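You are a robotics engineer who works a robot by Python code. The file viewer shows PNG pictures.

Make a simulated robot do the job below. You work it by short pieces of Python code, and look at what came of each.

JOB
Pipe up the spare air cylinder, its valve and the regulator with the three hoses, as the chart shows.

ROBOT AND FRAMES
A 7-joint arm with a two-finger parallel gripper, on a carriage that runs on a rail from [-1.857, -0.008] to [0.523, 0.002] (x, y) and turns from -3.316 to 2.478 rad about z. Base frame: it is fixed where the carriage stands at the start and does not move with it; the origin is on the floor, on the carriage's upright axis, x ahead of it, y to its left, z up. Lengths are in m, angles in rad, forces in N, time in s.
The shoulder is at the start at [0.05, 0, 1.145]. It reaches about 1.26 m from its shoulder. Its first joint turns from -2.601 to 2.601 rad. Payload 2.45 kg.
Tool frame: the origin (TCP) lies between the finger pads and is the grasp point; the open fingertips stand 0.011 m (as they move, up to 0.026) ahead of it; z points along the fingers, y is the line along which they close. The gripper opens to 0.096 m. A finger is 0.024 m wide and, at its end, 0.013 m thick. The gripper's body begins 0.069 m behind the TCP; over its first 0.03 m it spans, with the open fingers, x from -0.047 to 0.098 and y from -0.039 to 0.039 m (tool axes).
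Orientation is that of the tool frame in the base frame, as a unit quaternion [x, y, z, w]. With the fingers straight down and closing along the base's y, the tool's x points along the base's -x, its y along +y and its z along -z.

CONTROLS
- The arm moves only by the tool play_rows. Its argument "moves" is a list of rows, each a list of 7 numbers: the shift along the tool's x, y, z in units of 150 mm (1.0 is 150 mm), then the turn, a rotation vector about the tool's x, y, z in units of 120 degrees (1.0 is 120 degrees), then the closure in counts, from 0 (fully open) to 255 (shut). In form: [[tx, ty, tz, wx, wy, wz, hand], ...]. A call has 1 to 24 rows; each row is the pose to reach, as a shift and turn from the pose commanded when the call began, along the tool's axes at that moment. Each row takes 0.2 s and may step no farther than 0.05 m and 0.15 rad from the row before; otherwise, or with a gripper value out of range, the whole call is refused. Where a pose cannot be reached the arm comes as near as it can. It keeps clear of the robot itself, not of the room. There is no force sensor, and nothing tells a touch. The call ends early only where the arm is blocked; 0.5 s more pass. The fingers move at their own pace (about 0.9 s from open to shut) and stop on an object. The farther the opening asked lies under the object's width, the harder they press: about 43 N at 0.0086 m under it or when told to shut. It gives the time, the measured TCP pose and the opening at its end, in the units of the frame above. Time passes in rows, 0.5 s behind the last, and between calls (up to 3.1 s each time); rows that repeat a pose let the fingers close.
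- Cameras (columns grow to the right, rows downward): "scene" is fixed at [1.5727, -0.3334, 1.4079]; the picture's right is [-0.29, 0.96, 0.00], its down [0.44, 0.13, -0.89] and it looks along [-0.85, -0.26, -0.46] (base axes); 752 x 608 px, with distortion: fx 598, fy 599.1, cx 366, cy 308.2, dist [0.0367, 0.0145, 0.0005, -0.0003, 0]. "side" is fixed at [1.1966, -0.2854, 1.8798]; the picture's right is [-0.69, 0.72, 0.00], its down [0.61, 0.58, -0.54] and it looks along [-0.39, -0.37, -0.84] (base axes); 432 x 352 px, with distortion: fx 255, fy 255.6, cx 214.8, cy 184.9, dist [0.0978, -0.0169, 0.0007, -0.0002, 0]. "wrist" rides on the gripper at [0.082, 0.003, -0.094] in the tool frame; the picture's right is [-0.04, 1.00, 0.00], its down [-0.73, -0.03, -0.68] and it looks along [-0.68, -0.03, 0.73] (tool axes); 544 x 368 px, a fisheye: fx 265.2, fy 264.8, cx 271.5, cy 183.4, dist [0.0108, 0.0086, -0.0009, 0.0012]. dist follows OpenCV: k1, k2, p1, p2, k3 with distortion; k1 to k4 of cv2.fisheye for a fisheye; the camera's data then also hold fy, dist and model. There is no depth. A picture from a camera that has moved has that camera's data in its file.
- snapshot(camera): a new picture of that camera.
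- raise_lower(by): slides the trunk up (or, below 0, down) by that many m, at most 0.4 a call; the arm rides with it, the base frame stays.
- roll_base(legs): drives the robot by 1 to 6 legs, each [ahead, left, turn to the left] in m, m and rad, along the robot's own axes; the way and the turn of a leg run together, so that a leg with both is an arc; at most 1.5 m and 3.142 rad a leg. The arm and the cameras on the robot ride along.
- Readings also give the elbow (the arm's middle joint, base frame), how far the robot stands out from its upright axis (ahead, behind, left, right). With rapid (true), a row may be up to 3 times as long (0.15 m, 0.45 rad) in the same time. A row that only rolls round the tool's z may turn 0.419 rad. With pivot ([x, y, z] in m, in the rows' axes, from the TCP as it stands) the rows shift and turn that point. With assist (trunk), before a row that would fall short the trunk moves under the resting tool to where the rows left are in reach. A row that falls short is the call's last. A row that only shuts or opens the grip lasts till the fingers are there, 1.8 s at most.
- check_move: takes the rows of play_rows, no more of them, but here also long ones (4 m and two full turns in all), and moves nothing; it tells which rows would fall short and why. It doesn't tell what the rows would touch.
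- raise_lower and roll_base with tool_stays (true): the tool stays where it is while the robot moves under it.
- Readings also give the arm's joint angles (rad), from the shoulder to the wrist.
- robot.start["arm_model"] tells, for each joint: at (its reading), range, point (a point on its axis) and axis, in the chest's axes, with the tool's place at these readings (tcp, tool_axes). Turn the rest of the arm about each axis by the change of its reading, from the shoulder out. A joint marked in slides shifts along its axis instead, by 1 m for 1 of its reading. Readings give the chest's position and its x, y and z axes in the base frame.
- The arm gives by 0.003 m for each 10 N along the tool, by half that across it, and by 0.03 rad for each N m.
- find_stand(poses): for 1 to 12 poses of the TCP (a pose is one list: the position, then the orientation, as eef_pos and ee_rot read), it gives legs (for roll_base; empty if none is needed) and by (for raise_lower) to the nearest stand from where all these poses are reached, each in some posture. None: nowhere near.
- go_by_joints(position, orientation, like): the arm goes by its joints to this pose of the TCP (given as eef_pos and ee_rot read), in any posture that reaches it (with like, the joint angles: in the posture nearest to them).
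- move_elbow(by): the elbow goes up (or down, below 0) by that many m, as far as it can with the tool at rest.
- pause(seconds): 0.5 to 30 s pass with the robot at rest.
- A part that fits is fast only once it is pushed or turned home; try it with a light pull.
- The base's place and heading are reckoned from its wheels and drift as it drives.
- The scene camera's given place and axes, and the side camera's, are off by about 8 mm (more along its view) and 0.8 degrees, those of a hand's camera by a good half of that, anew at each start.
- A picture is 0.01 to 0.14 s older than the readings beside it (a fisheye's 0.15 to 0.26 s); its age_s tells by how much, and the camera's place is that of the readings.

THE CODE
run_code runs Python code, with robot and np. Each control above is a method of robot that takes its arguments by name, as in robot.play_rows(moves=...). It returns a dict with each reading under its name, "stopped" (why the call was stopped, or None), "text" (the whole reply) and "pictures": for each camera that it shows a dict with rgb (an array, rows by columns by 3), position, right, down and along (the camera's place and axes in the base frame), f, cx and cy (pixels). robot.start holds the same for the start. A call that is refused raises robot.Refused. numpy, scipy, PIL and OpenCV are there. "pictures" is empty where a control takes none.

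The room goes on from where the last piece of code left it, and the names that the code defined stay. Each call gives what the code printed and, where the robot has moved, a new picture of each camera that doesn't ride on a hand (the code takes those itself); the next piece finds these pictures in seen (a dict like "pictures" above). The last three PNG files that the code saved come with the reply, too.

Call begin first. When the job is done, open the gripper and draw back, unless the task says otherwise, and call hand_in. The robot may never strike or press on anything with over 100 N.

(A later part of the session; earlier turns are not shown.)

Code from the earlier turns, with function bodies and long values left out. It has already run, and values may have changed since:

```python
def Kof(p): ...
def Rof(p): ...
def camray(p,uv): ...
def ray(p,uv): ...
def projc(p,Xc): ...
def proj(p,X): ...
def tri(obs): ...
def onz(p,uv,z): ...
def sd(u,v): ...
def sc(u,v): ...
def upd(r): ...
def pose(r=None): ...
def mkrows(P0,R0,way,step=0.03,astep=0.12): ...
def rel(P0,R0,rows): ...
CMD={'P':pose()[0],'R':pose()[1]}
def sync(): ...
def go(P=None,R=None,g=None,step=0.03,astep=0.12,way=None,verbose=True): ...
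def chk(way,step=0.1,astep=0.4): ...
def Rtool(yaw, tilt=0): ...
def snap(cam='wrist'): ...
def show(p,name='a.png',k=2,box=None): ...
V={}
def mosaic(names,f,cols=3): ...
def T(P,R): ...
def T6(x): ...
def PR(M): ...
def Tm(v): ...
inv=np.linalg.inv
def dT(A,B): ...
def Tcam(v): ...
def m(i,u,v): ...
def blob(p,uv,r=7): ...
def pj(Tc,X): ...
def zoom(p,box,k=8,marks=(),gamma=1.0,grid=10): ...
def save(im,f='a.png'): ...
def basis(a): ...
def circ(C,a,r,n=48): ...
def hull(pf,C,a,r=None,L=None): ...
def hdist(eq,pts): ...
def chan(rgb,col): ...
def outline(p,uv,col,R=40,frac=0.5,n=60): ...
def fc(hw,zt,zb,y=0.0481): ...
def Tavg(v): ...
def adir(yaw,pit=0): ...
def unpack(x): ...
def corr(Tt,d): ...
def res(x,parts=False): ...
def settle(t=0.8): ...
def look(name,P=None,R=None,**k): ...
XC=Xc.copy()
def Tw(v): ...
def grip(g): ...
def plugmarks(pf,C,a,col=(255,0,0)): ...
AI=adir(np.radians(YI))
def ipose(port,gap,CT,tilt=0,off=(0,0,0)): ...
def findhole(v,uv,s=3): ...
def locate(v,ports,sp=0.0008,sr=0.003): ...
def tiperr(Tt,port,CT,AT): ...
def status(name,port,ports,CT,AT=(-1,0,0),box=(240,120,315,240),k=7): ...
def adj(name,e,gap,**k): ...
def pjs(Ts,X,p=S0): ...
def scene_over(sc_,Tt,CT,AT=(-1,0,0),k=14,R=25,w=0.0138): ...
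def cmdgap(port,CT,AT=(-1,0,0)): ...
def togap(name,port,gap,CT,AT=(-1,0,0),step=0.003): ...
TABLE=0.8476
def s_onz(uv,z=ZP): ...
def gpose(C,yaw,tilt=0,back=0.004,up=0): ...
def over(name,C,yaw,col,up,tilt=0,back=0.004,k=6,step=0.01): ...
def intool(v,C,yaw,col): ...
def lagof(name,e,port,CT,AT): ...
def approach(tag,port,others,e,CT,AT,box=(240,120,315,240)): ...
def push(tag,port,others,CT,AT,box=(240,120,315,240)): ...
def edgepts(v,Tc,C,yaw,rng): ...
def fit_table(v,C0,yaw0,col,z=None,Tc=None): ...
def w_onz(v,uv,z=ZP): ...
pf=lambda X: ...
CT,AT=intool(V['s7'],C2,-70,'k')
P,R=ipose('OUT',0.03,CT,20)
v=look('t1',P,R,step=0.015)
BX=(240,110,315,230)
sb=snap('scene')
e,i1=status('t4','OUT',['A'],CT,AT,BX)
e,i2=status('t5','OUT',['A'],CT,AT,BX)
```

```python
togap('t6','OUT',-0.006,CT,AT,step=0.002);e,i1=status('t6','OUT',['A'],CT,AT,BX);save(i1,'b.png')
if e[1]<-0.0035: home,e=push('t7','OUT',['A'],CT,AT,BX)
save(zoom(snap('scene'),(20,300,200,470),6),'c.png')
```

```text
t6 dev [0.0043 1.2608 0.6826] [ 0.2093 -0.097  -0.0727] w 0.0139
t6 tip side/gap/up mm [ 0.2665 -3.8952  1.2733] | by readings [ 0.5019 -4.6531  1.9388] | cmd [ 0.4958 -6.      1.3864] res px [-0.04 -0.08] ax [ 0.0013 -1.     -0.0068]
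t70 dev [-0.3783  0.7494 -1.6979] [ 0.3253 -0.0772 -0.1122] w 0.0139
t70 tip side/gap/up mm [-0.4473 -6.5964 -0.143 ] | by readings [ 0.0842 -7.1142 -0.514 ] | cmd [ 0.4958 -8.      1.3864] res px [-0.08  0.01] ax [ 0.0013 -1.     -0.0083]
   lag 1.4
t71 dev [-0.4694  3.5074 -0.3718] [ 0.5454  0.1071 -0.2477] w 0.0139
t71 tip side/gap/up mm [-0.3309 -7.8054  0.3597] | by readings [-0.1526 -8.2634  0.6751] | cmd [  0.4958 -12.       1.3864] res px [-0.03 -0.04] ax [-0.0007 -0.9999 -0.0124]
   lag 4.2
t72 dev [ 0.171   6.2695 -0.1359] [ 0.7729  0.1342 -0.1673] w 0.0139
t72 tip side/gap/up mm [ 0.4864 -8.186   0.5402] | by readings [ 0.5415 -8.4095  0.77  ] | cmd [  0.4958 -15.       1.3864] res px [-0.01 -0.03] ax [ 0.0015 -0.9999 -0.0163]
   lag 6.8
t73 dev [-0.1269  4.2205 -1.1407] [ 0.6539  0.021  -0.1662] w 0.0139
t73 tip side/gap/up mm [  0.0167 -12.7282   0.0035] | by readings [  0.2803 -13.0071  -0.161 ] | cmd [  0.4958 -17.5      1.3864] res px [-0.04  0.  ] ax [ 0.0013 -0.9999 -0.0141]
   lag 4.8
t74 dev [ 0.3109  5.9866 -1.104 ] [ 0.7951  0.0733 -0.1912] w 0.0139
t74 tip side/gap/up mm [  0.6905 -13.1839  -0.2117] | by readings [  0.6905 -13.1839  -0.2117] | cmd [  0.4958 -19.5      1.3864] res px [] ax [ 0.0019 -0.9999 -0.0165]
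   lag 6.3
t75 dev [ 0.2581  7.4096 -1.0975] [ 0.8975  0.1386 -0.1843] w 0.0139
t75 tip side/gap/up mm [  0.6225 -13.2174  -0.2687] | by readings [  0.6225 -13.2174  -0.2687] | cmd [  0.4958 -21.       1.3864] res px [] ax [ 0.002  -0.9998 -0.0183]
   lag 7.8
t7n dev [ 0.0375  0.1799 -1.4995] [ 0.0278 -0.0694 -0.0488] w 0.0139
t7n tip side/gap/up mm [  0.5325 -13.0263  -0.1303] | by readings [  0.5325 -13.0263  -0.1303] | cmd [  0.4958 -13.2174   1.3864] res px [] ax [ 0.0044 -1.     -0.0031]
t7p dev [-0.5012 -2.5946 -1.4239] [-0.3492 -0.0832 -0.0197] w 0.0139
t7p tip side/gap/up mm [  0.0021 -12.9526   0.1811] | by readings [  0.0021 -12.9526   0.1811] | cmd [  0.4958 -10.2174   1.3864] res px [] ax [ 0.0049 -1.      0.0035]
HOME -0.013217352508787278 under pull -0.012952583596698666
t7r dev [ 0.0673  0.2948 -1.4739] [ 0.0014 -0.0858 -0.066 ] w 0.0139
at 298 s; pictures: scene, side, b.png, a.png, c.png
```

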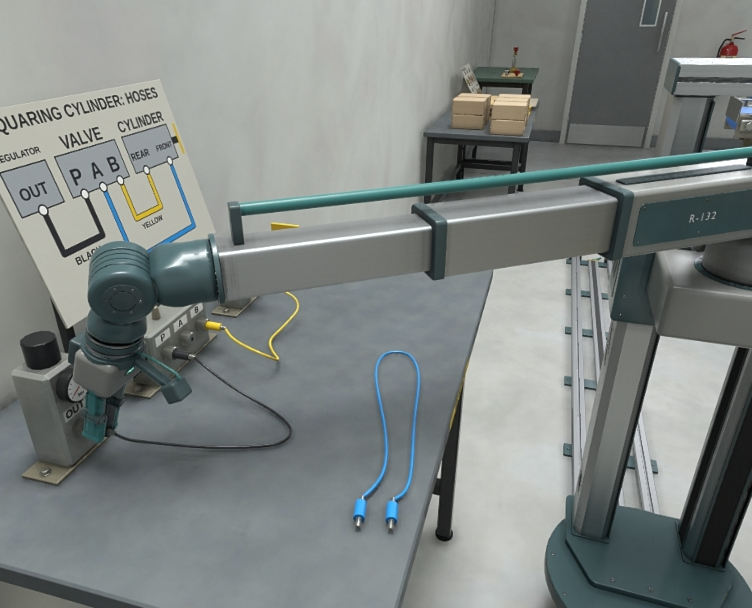

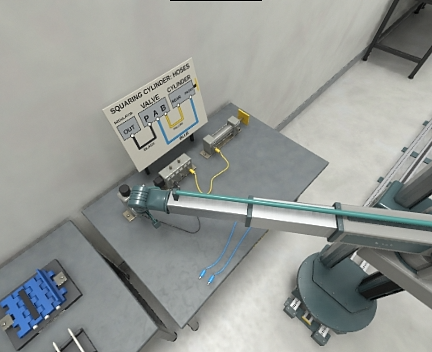

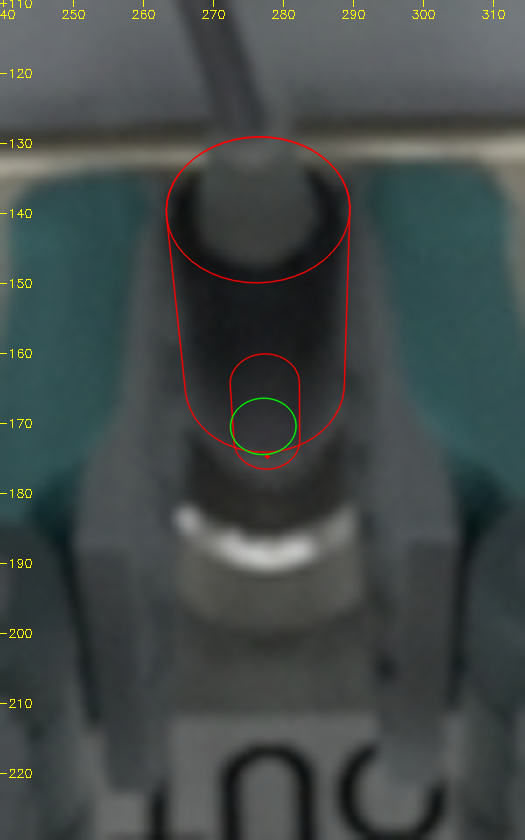

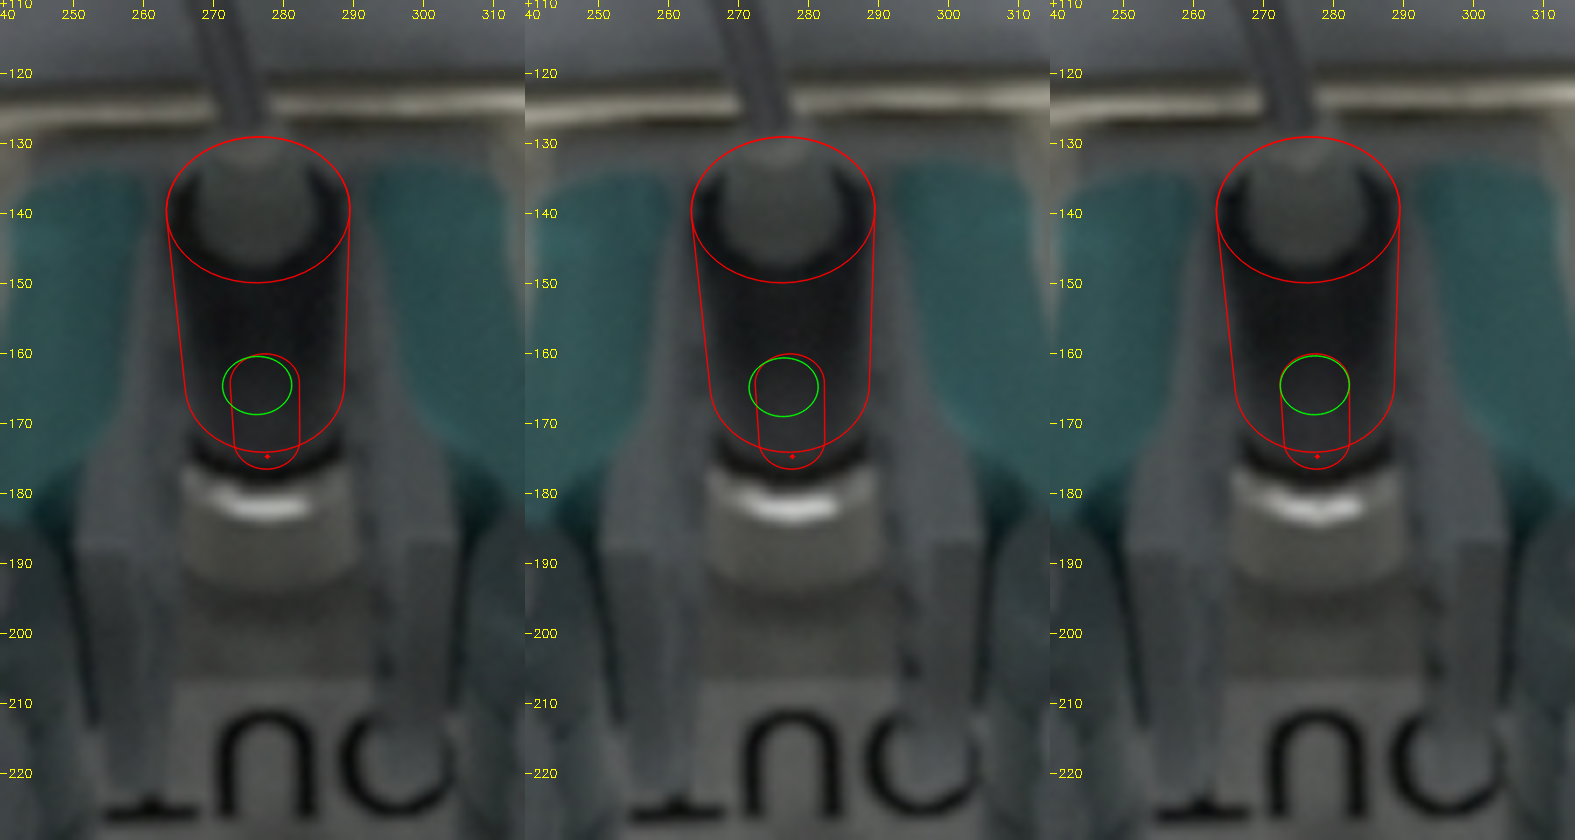

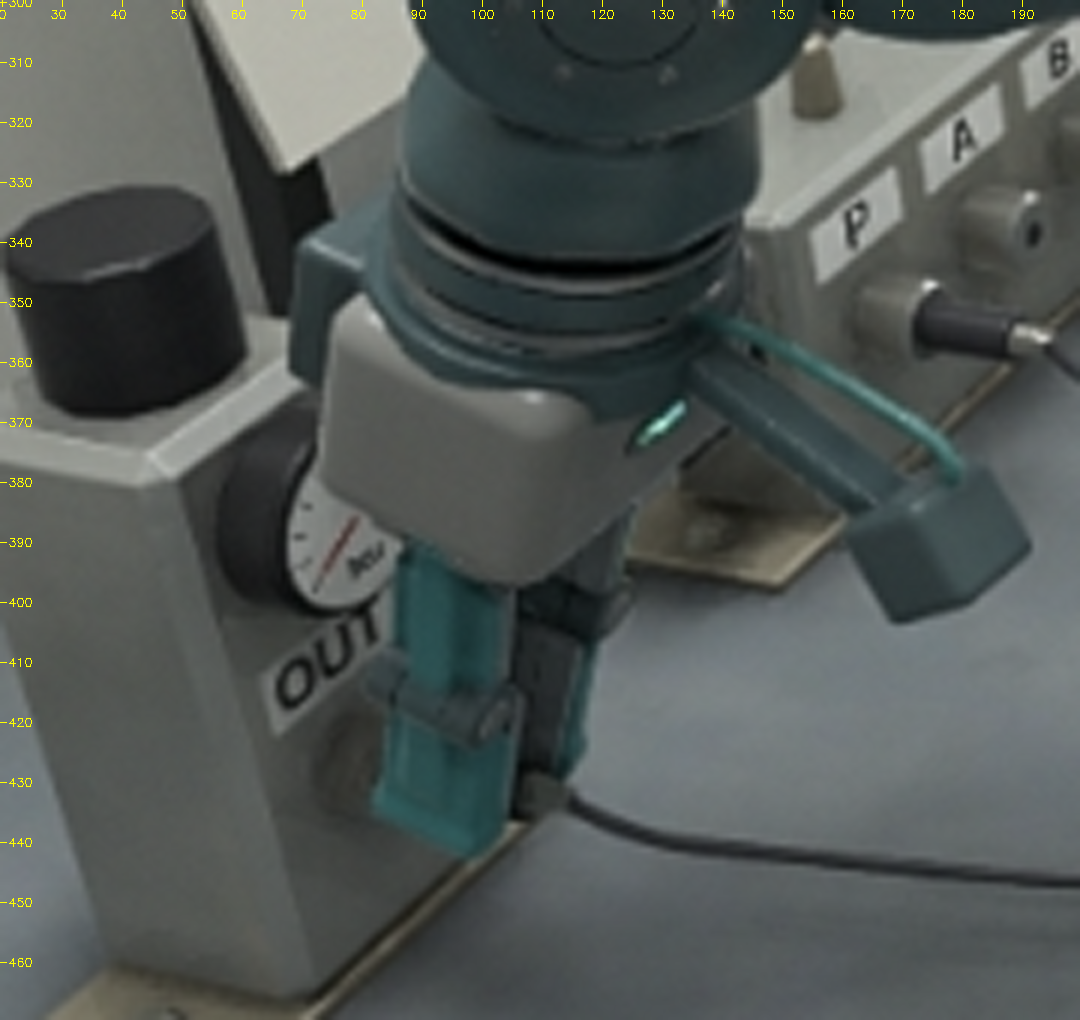

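```python
grip(185)
v=look('t8',CMD['P']+[0,0.02,0.03],step=0.008);show(v,'a.png',2)
go(CMD['P']+[0,0.06,0.02])
for uv in [(0,564),(195,606),(402,606),(440,470),(470,365),(292,432),(277,358),(398,352)]: print(uv,s_onz(uv,TABLE))
B1=s_onz((359,509));B2=s_onz((391.5,511));print(B1,B2)
go([B1[0],B1[1]-0.01,0.96],Rtool(10))
v=look('u0',[B1[0],B1[1],0.915],Rtool(14));show(v,'b.png',3)
```

```text
grip 185 0.0265
t8 dev [ 1.0916  1.1047 -1.1932] [ 0.0117 -0.0793 -0.0496] w 0.0265
t 302.7 pos [ 1.0662 -0.7587  0.9758] err mm [-0.1637  1.1614 -1.6565] rot err deg [-0.1239 -0.0238  0.0334] w 0.0265
(0, 564) [ 1.2334 -0.8536  0.8476]
(195, 606) [ 1.2197 -0.6218  0.8476]
(402, 606) [ 1.158  -0.418   0.8476]
(440, 470) [ 0.9485 -0.4176  0.8476]
(470, 365) [ 0.6766 -0.4166  0.8476]
(292, 432) [ 0.9342 -0.6378  0.8476]
(277, 358) [ 0.755  -0.7436  0.8476]
(398, 352) [ 0.6721 -0.5457  0.8476]
[ 1.0526 -0.498   0.8546] [ 1.044  -0.4594  0.8546]
t 306.1 pos [ 1.0535 -0.5082  0.9595] err mm [ 0.884  -0.1878 -0.5   ] rot err deg [ 0.01   -0.1142 -0.13  ] w 0.0265
u0 dev [-0.5794 -0.7964 -0.5136] [ 0.2177 -0.0828 -0.0775] w 0.0265
at 308 s; pictures: scene, side, a.png, b.png
```

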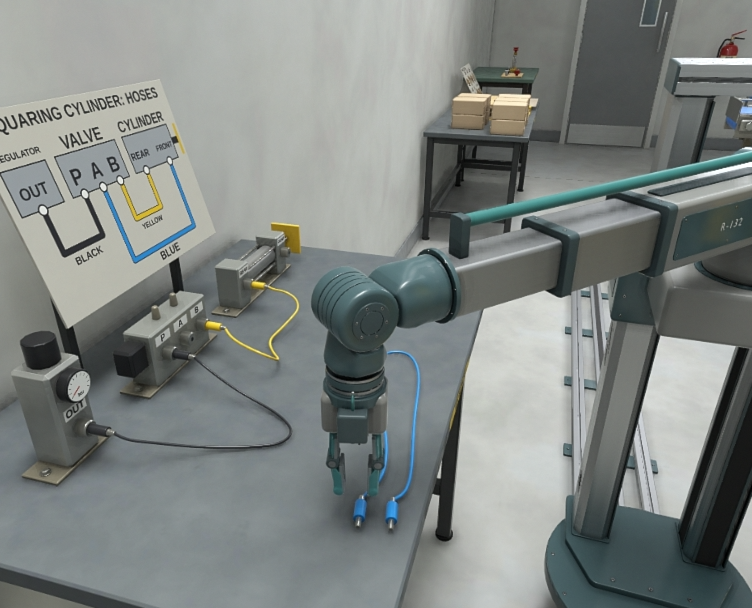

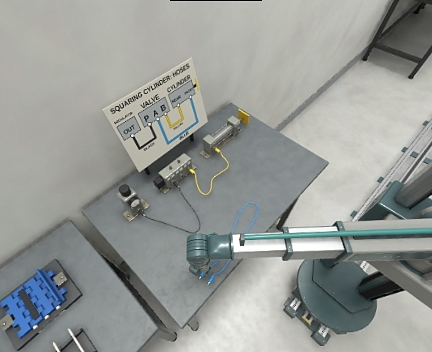

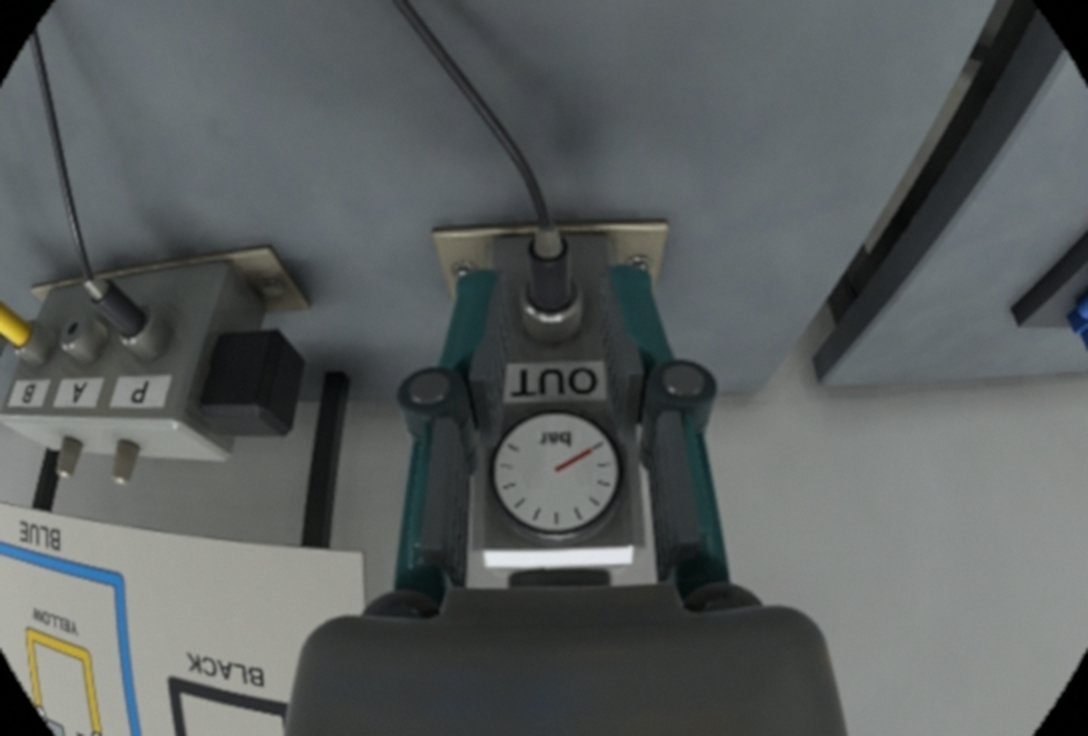

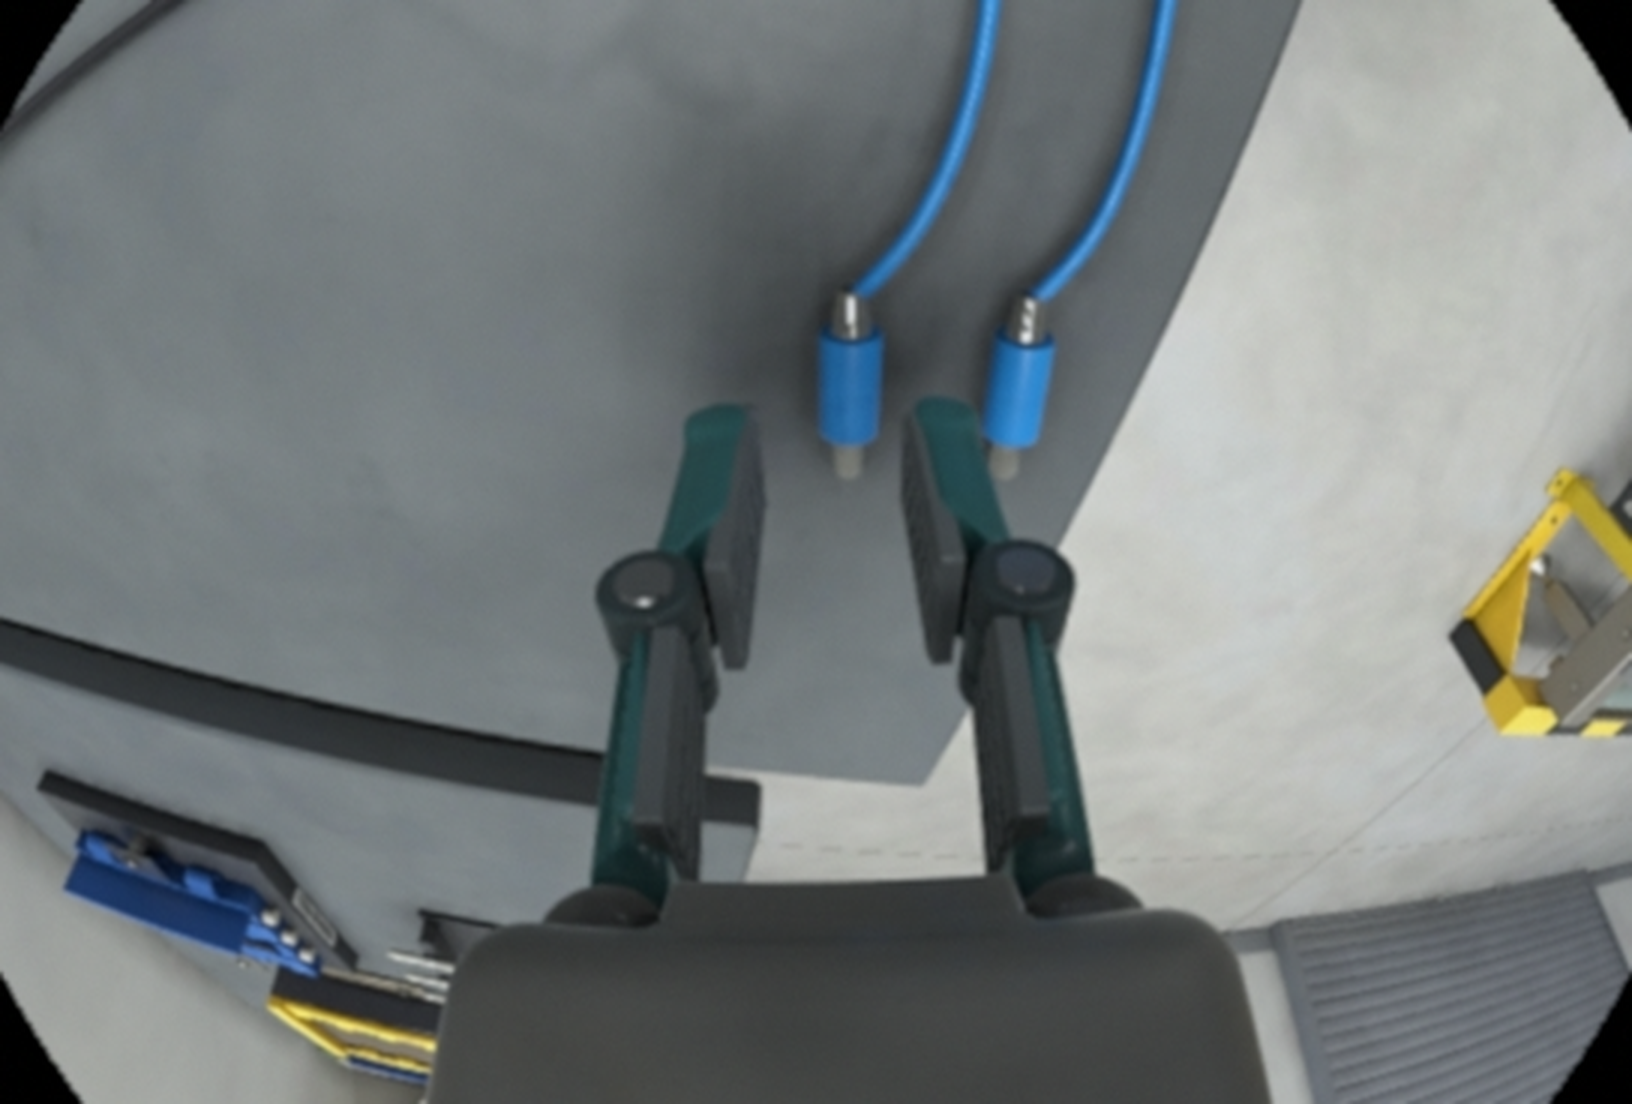

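```python
v=V['u0']
B1,yb1,c1,e1=fit_table(v,w_onz(v,(850/3,388/3)),12,'b');B2,yb2,c2,e2=fit_table(v,w_onz(v,(1018/3,392/3)),12,'b');print(B1,yb1,e1,B2,yb2,e2)
C,yw,i1=over('u1',B1,yb1,'b',0.015)
C,yw,i2=over('u2',(C+B1)/2,(yw+yb1)/2,'b',0.0)
save(np.hstack([i1,i2]))
ct_=(inv(Tavg(V['u2']))@np.r_[C,1])[:3]
if abs(ct_[1])<0.003:
    z_pick=CMD['P'][2];grip(255)
    go(CMD['P']+[0,0,0.006],step=0.003)
    go([1.06,-0.55,z_pick+0.006],Rtool(5),step=0.008);settle()
```

```text
[ 1.0552 -0.493   0.8546] 11.59788538940671 0.7825476218395516 [ 1.0475 -0.4548  0.8546] 12.21481978815065 1.0426128196903235
u1 dev [-1.3853  1.2902  0.2932] [ 0.2184 -0.0355  0.1647] w 0.0265
  plug [ 1.0551 -0.4927  0.8546] 11.9 rms 0.6 in tool mm [-5.0073 -1.3753 36.8954]
u2 dev [-0.8365  1.036  -0.2431] [ 0.0647 -0.103   0.0317] w 0.0265
  plug [ 1.0554 -0.4931  0.8546] 12.3 rms 0.8 in tool mm [-4.7314 -1.4153 21.3653]
grip 255 0.014
t 313.8 pos [ 1.0515 -0.493   0.8832] err mm [0.2265 0.6925 1.    ] rot err deg [ 0.     -0.      0.0933] w 0.014
t 315.7 pos [ 1.0606 -0.5494  0.8809] err mm [ 0.6  0.6 -1.3] rot err deg [0.1145 0.005  0.1583] w 0.014
at 317 s; pictures: scene, side, a.png
```

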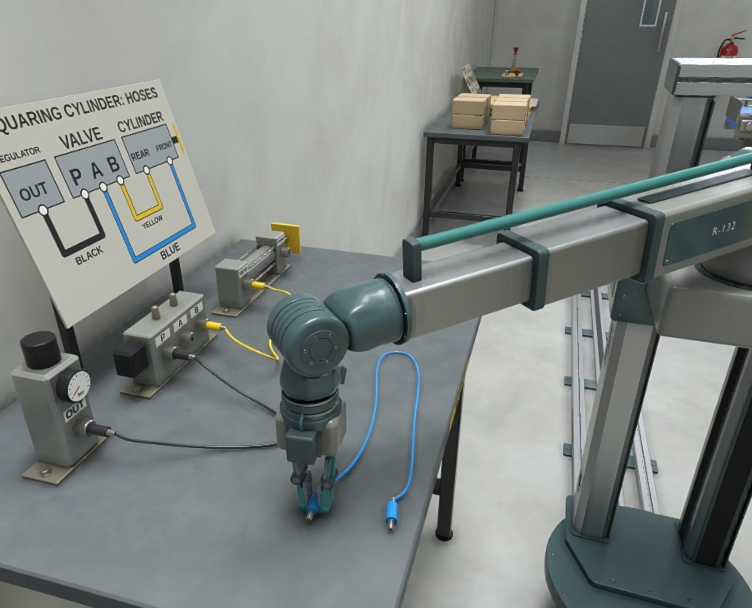

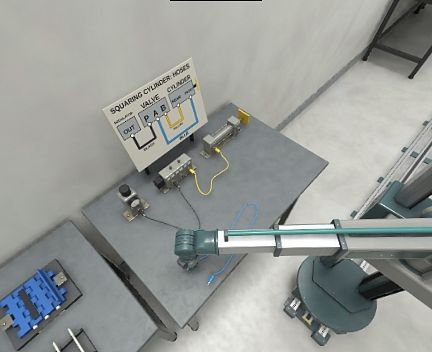

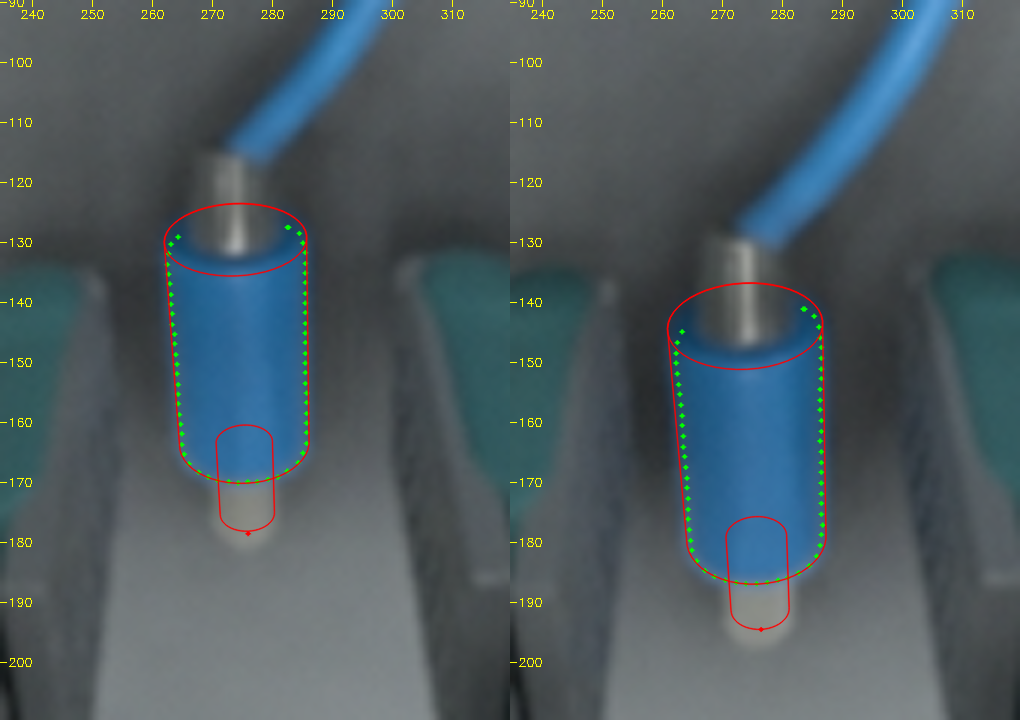

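```python
go([1.075,-0.64,z_pick+0.006],Rtool(-20),step=0.008)
go([1.075,-0.64,z_pick+0.0003],step=0.003);settle(0.5);grip(185)
v=look('u3',CMD['P']+[0,0,0.045],step=0.01);show(v,'b.png',2)
go([B2[0],B2[1],0.925],Rtool(yb2));v=look('v0',[B2[0],B2[1],0.912])
B2,yb2,c2,e2=fit_table(v,B2,yb2,'b');print(B2,yb2,e2)
C,yw,i1=over('v1',B2,yb2,'b',0.015)
C,yw,i2=over('v2',(C+B2)/2,(yw+yb2)/2,'b',0.0)
save(np.hstack([i1,i2]))
```

```text
t 319.4 pos [ 1.0742 -0.6405  0.8815] err mm [-0.8 -0.5 -0.7] rot err deg [ 0.2256 -0.0398 -0.1487] w 0.014
t 320.1 pos [ 1.0755 -0.6396  0.876 ] err mm [ 0.5  0.4 -0.5] rot err deg [ 0.1128 -0.0199 -0.1487] w 0.014
grip 185 0.0262
u3 dev [-0.4558  1.14    0.3858] [ 0.1304 -0.0418 -0.1095] w 0.0262
t 326.1 pos [ 1.0467 -0.4547  0.9225] err mm [-0.7629  0.1217 -2.5   ] rot err deg [-0.114  -0.0122  0.0732] w 0.0262
v0 dev [-1.364   1.0948 -2.5771] [-0.0198 -0.0318  0.0007] w 0.0262
[ 1.0481 -0.4547  0.8546] 12.00519070302157 0.6863497172856483
v1 dev [-0.9694 -0.0969 -2.2871] [-0.0285 -0.0262  0.2047] w 0.0262
  plug [ 1.0465 -0.4551  0.8546] 12.5 rms 0.81 in tool mm [-3.3099 -0.1021 34.3141]
v2 dev [-0.202  -1.9048 -0.8816] [-0.084  -0.0045 -0.0306] w 0.0262
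  plug [ 1.0469 -0.4556  0.8546] 12.1 rms 0.82 in tool mm [-4.1211  1.1923 20.7157]
at 331 s; pictures: scene, side, b.png, a.png
```

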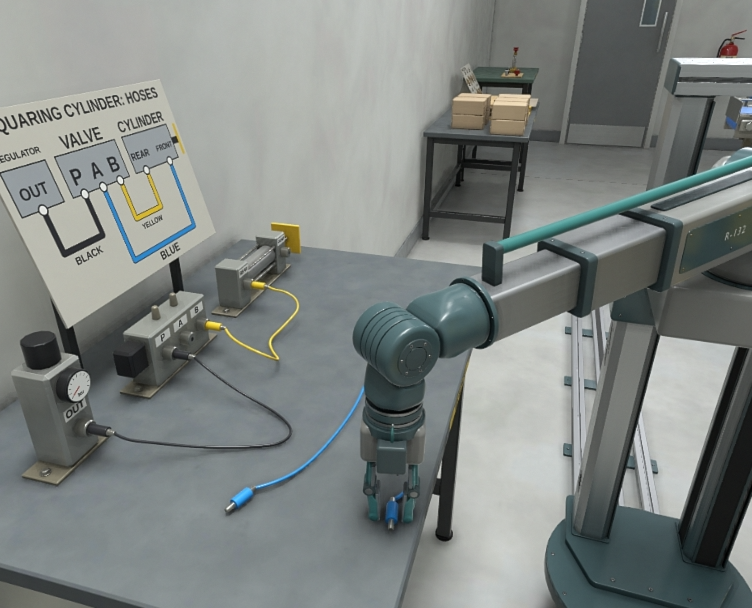

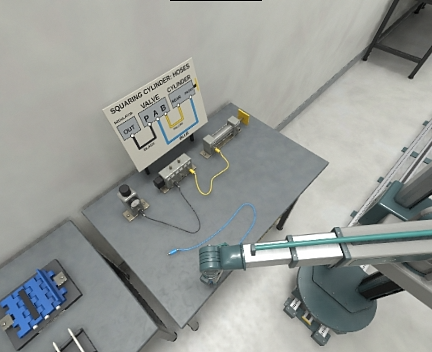

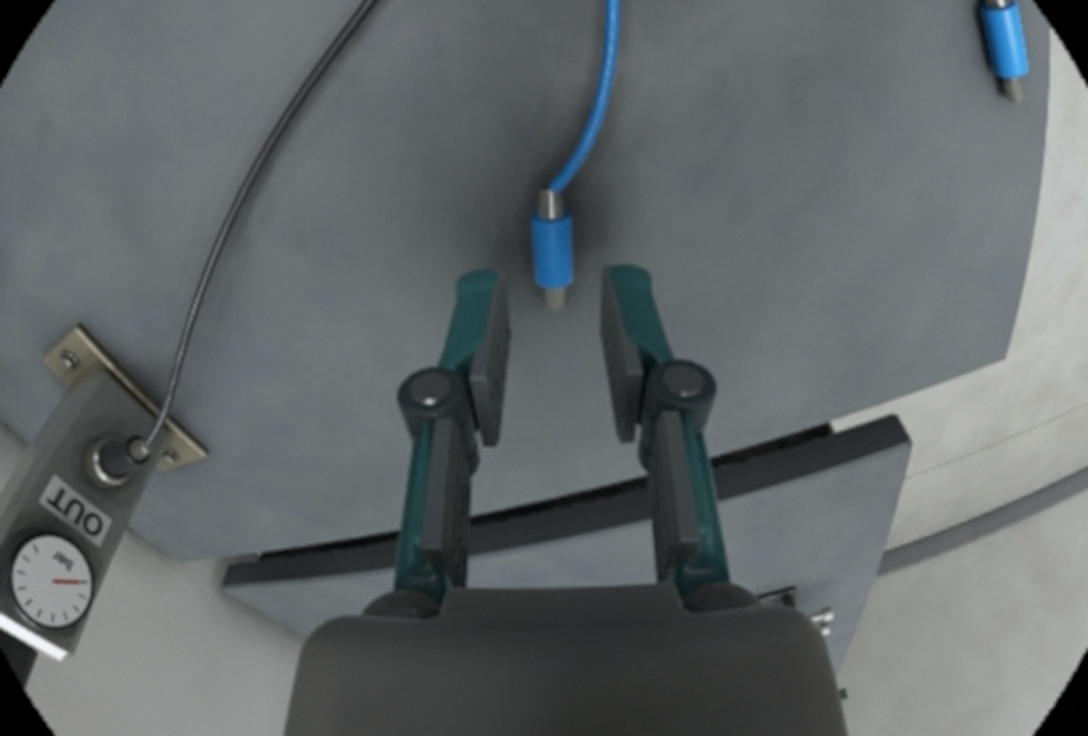

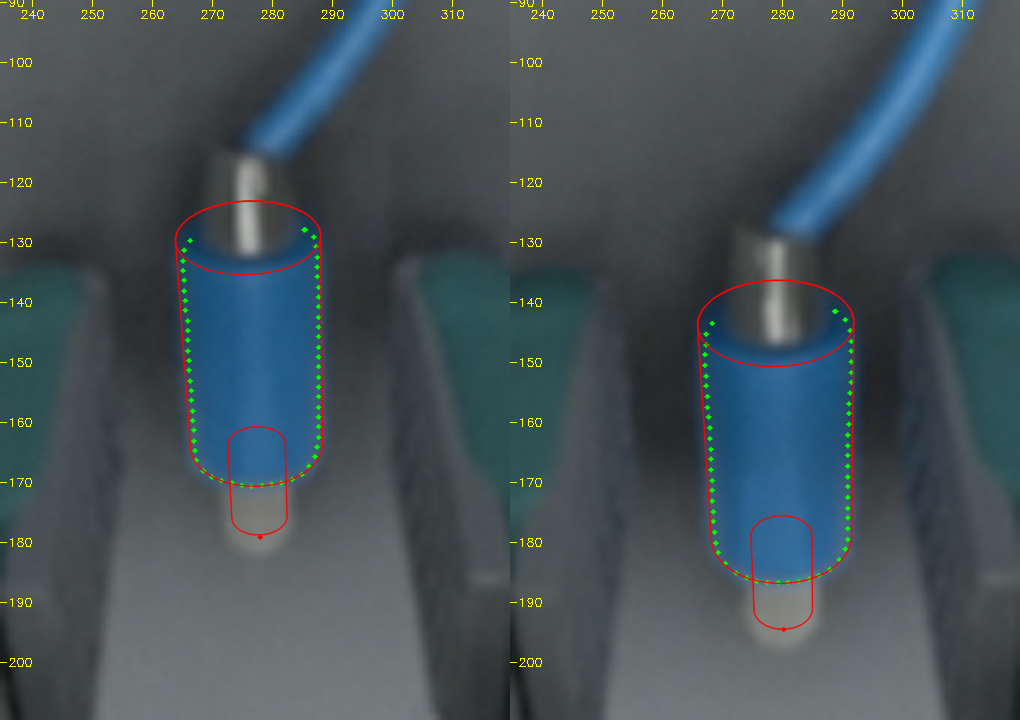

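```python
z_pick=CMD['P'][2];grip(255)
go(CMD['P']+[0,0,0.006],step=0.003)
go([1.10,-0.593,z_pick+0.006],Rtool(-25),step=0.008)
go([1.10,-0.593,z_pick+0.0003],step=0.003);settle(0.5);grip(185)
go(CMD['P']+[0,0,0.04],step=0.01)
v=look('w0',[1.075,-0.64,0.915],Rtool(-20));show(v,'b.png',2)
```

```text
grip 255 0.0142
t 333.8 pos [ 1.0443 -0.4556  0.881 ] err mm [ 0.9406  0.1406 -1.2   ] rot err deg [-0.      0.     -0.0619] w 0.0138
t 338.1 pos [ 1.0984 -0.5927  0.8809] err mm [-1.6  0.3 -1.3] rot err deg [0.2486 0.0623 0.0419] w 0.0137
t 338.9 pos [ 1.1004 -0.5912  0.8766] err mm [0.4 1.8 0.1] rot err deg [ 0.2238 -0.0496  0.0419] w 0.0137
grip 185 0.0261
t 342.4 pos [ 1.0998 -0.5928  0.9165] err mm [-0.2  0.2 -0. ] rot err deg [ 0.2238 -0.0496  0.0419] w 0.0261
w0 dev [-1.3431  0.041   0.4341] [ 0.0752  0.1803 -0.2403] w 0.0261
at 344 s; pictures: scene, side, b.png
```

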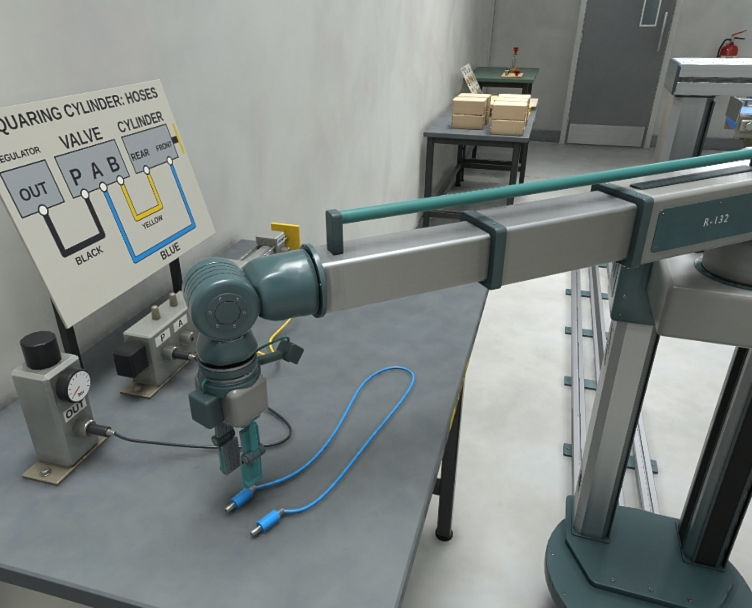

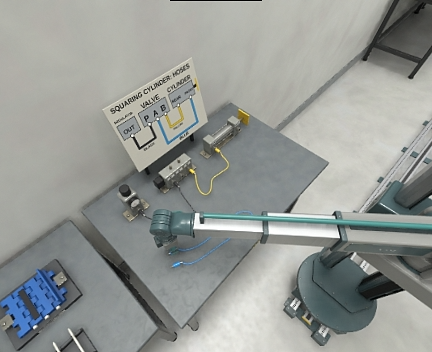

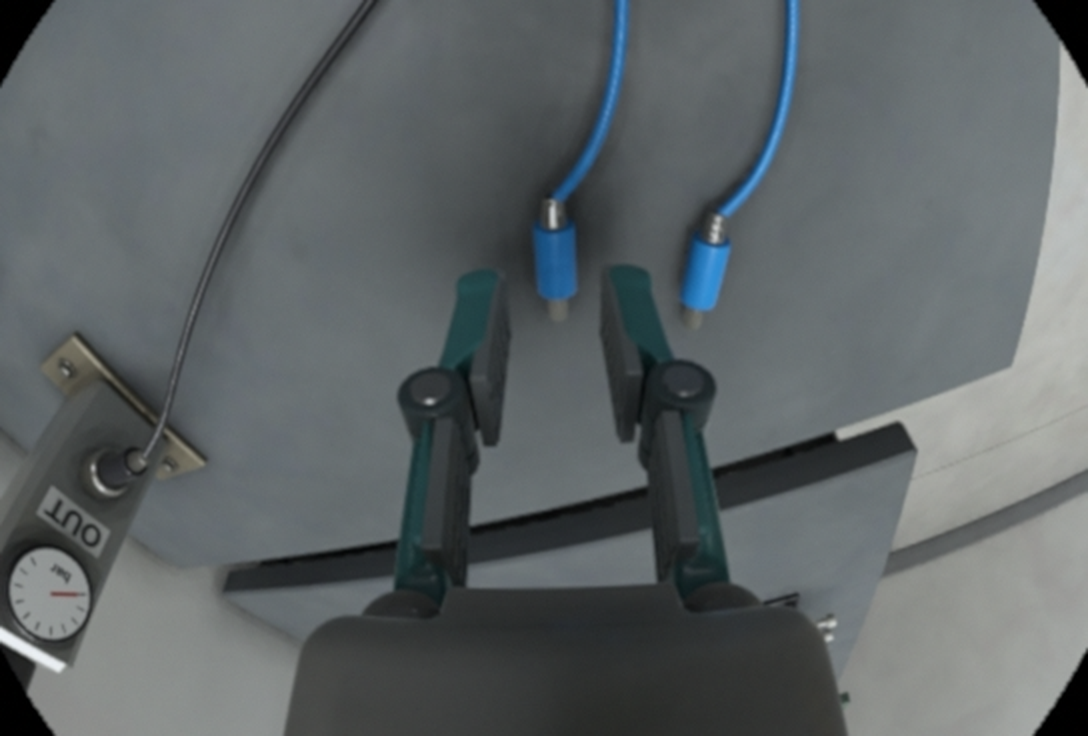

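```python
v=V['w0']
B1,yb1,c1,e1=fit_table(v,w_onz(v,(555/2,260/2)),-20,'b');print(B1,yb1,e1)
C,yw,i1=over('w1',B1,yb1,'b',0.015)
C,yw,i2=over('w2',(C+B1)/2,(yw+yb1)/2,'b',0.0)
CT,AT=intool(V['w2'],C,yw,'b');print(CT,AT)
grip(255);look('w3',CMD['P']+[0,0,0.03],step=0.01)
save(np.hstack([zoom(V[n],(240,120,315,210),7,plugmarks(lambda X:pj(XC,X),CT,AT),0.75) for n in['w2','w3']]))
go(way=[([1.06,-0.66,0.95],Rtool(-30),255),([1.0,-0.69,0.96],Rtool(-70),255),([0.92,-0.70,0.96],Rtool(-100),255),([0.78,-0.70,0.96],Rtool(-120),255)],step=0.015);settle()
```

```text
[ 1.0792 -0.6412  0.8546] -19.049985249637047 0.7364110314351514
w1 dev [-0.6264 -0.2295  0.2269] [ 0.126   0.2011 -0.3071] w 0.0261
  plug [ 1.0797 -0.6415  0.8546] -18.7 rms 0.65 in tool mm [-5.1569  0.292  36.8067]
w2 dev [ 0.1937  1.2006 -0.2464] [0.1003 0.1909 0.1059] w 0.0261
  plug [ 1.0796 -0.6402  0.8546] -18.7 rms 0.83 in tool mm [-4.0301 -0.1193 21.3387]
[-0.0042  0.      0.0215] [-1.      0.     -0.0019]
grip 255 0.0137
w3 dev [ 0.842  -0.6592  0.5643] [0.0645 0.222  0.0735] w 0.0137
t 357.0 pos [ 0.7786 -0.6972  0.9619] err mm [-1.4  2.8  1.9] rot err deg [-0.1565  0.0419  0.0015] w 0.0137
at 358 s; pictures: scene, side, a.png
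```

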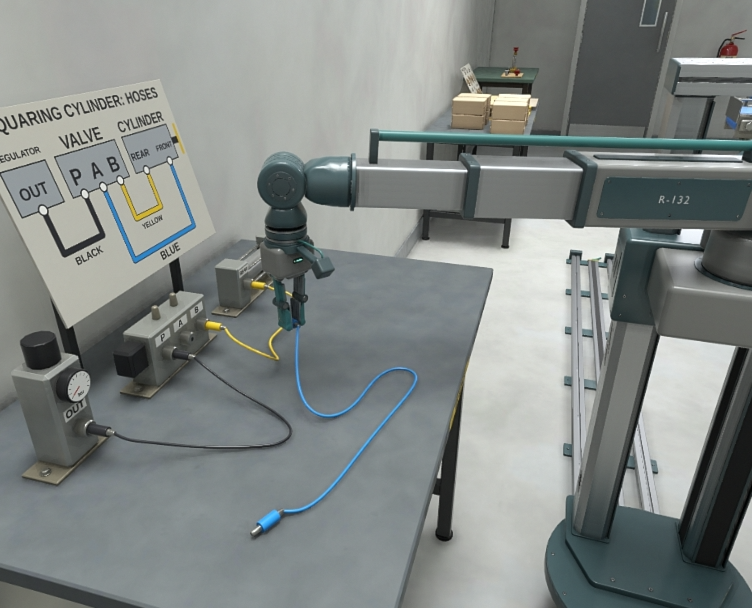

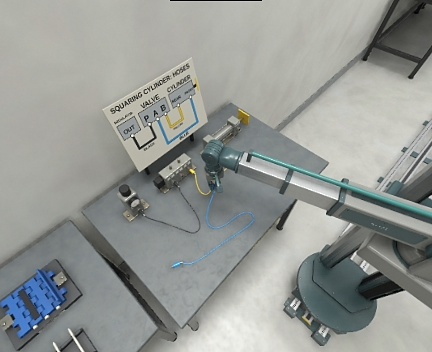

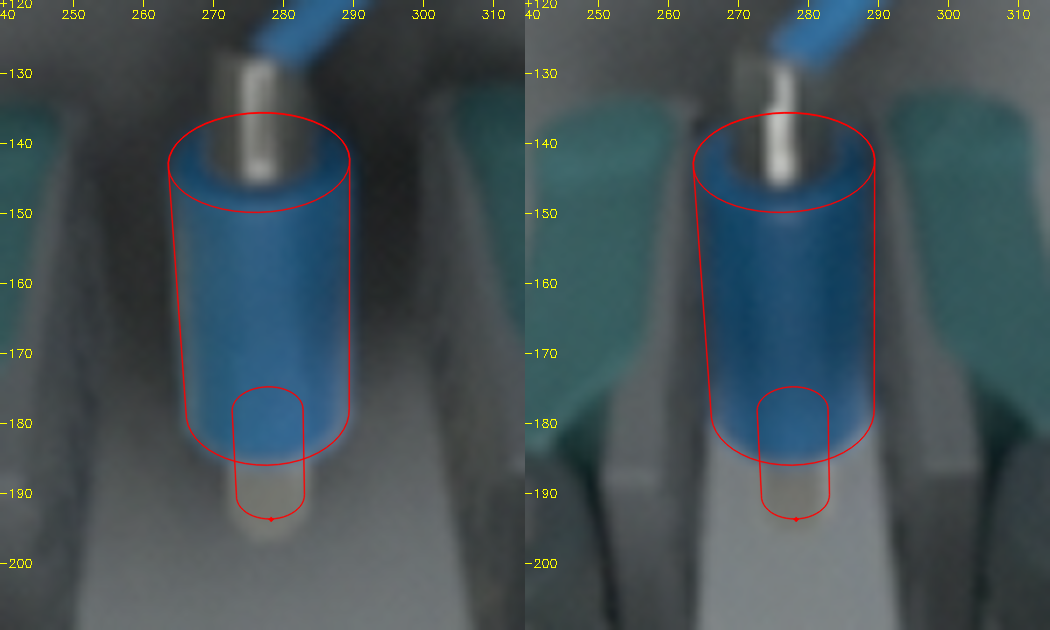

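```python
go(way=[([0.62,-0.66,0.96],Rtool(-125),255),([0.47,-0.68,0.95],Rtool(-120),255),([0.42,-0.76,0.94],Rtool(-95),255)],step=0.015)
P,R=ipose('FRONT',0.03,CT)
v=look('x1',P,R,step=0.012);show(v,'b.png',2)
e,i1=status('x1','FRONT',['FRONT'],CT,AT);save(i1)
```

```text
t 364.7 pos [ 0.4202 -0.7595  0.9405] err mm [0.2 0.5 0.5] rot err deg [ 0.1619 -0.0071 -0.1058] w 0.0137
x1 dev [-0.3325  2.7322 -0.9996] [-0.2063 -0.1639 -0.1405] w 0.0137
x1 tip side/gap/up mm [ 0.0498 32.1956 -0.2394] | by readings [-0.3317 32.6567 -0.8416] | cmd [ 0.     30.      0.0485] res px [0.03 0.05] ax [ 0.0031 -1.      0.0061]
at 367 s; pictures: scene, side, b.png, a.png
```

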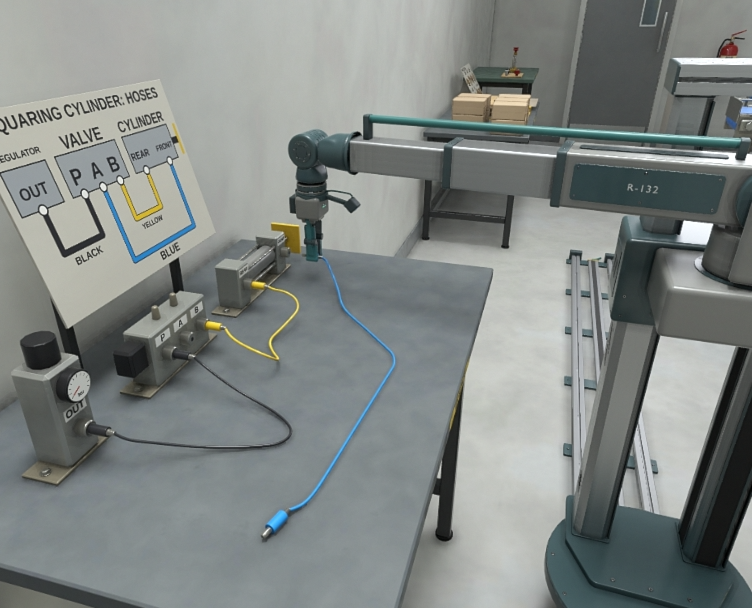

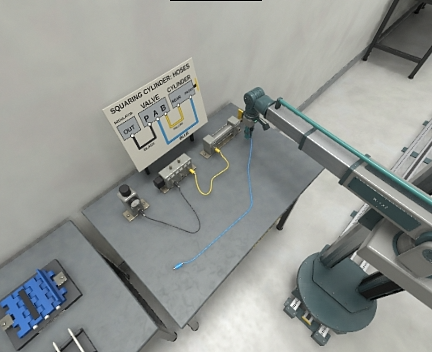

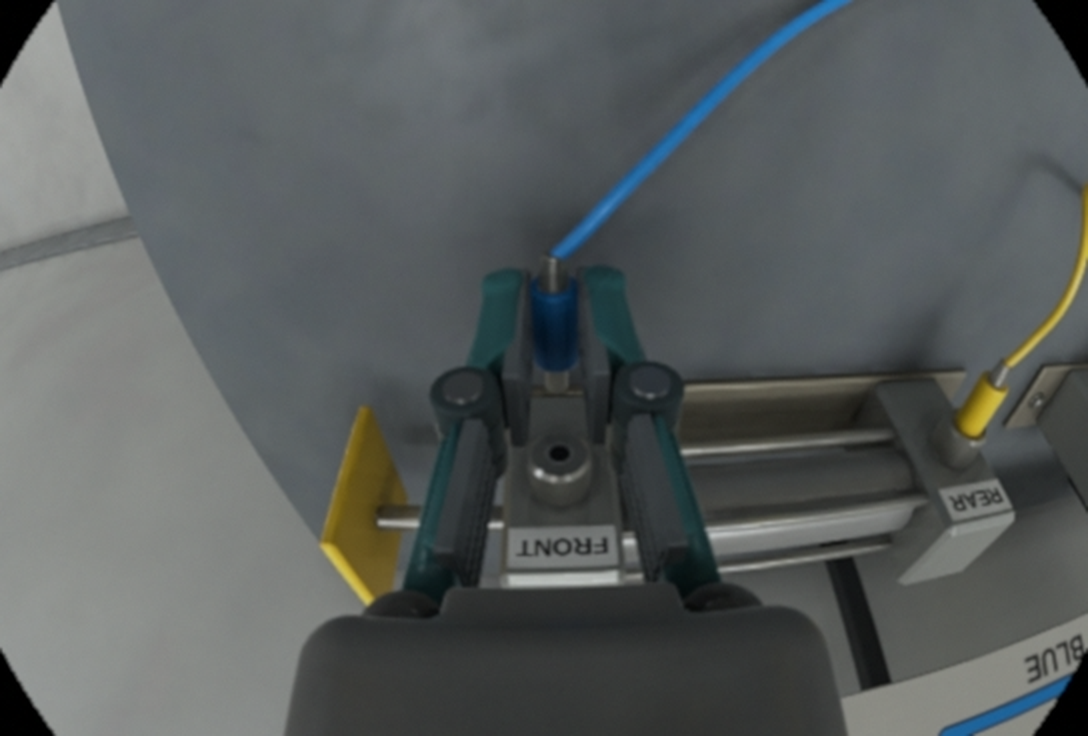

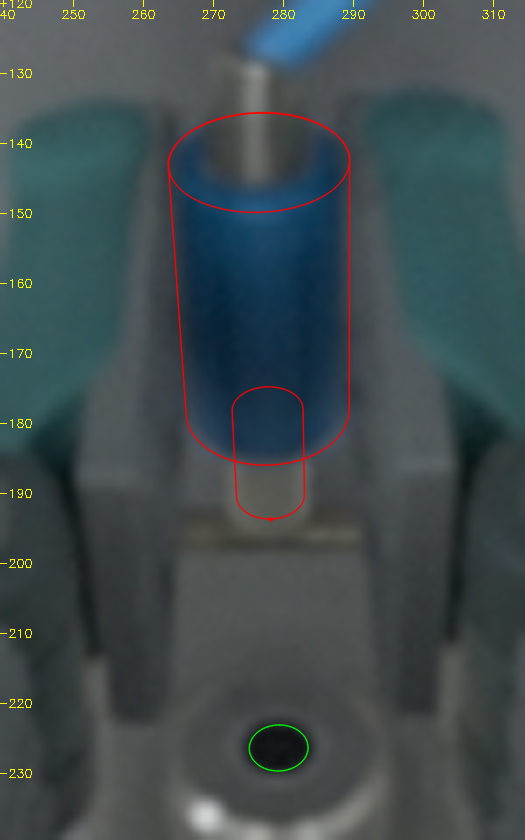

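```python
adj('x2',e*[.8,1,.8],0.014);e,i1=status('x2','FRONT',['FRONT'],CT,AT)
adj('x3',e*[.6,1,.6],0.0075,step=0.003);e,i2=status('x3','FRONT',['FRONT'],CT,AT)
ims=[i1,i2]
if max(abs(e[0]),abs(e[2]))<0.0012:
    adj('x4',e*[.5,1,.5],-0.003,step=0.002);e,i3=status('x4','FRONT',[],CT,AT);ims.append(i3);print('lag',lagof('x4',e,'FRONT',CT,AT))
save(np.hstack(ims))
```

```text
x2 dev [ 0.0036  0.5962 -0.1072] [-0.1951 -0.1674 -0.1503] w 0.0137
x2 tip side/gap/up mm [ 0.2299 12.0516  0.5391] | by readings [-0.0505 12.3275  0.2364] | cmd [-0.0398 11.8045  0.24  ] res px [0.02 0.02] ax [ 0.0028 -1.      0.0055]
x3 dev [ 0.9814  0.6333 -1.1193] [-0.2054 -0.1725 -0.1814] w 0.0137
x3 tip side/gap/up mm [ 1.3304  7.6109 -0.8943] | by readings [ 0.775   7.8042 -1.0938] | cmd [-0.1777  7.2529 -0.0835] res px [0.03 0.02] ax [ 0.0023 -1.      0.0056]
at 371 s; pictures: scene, side, a.png
```

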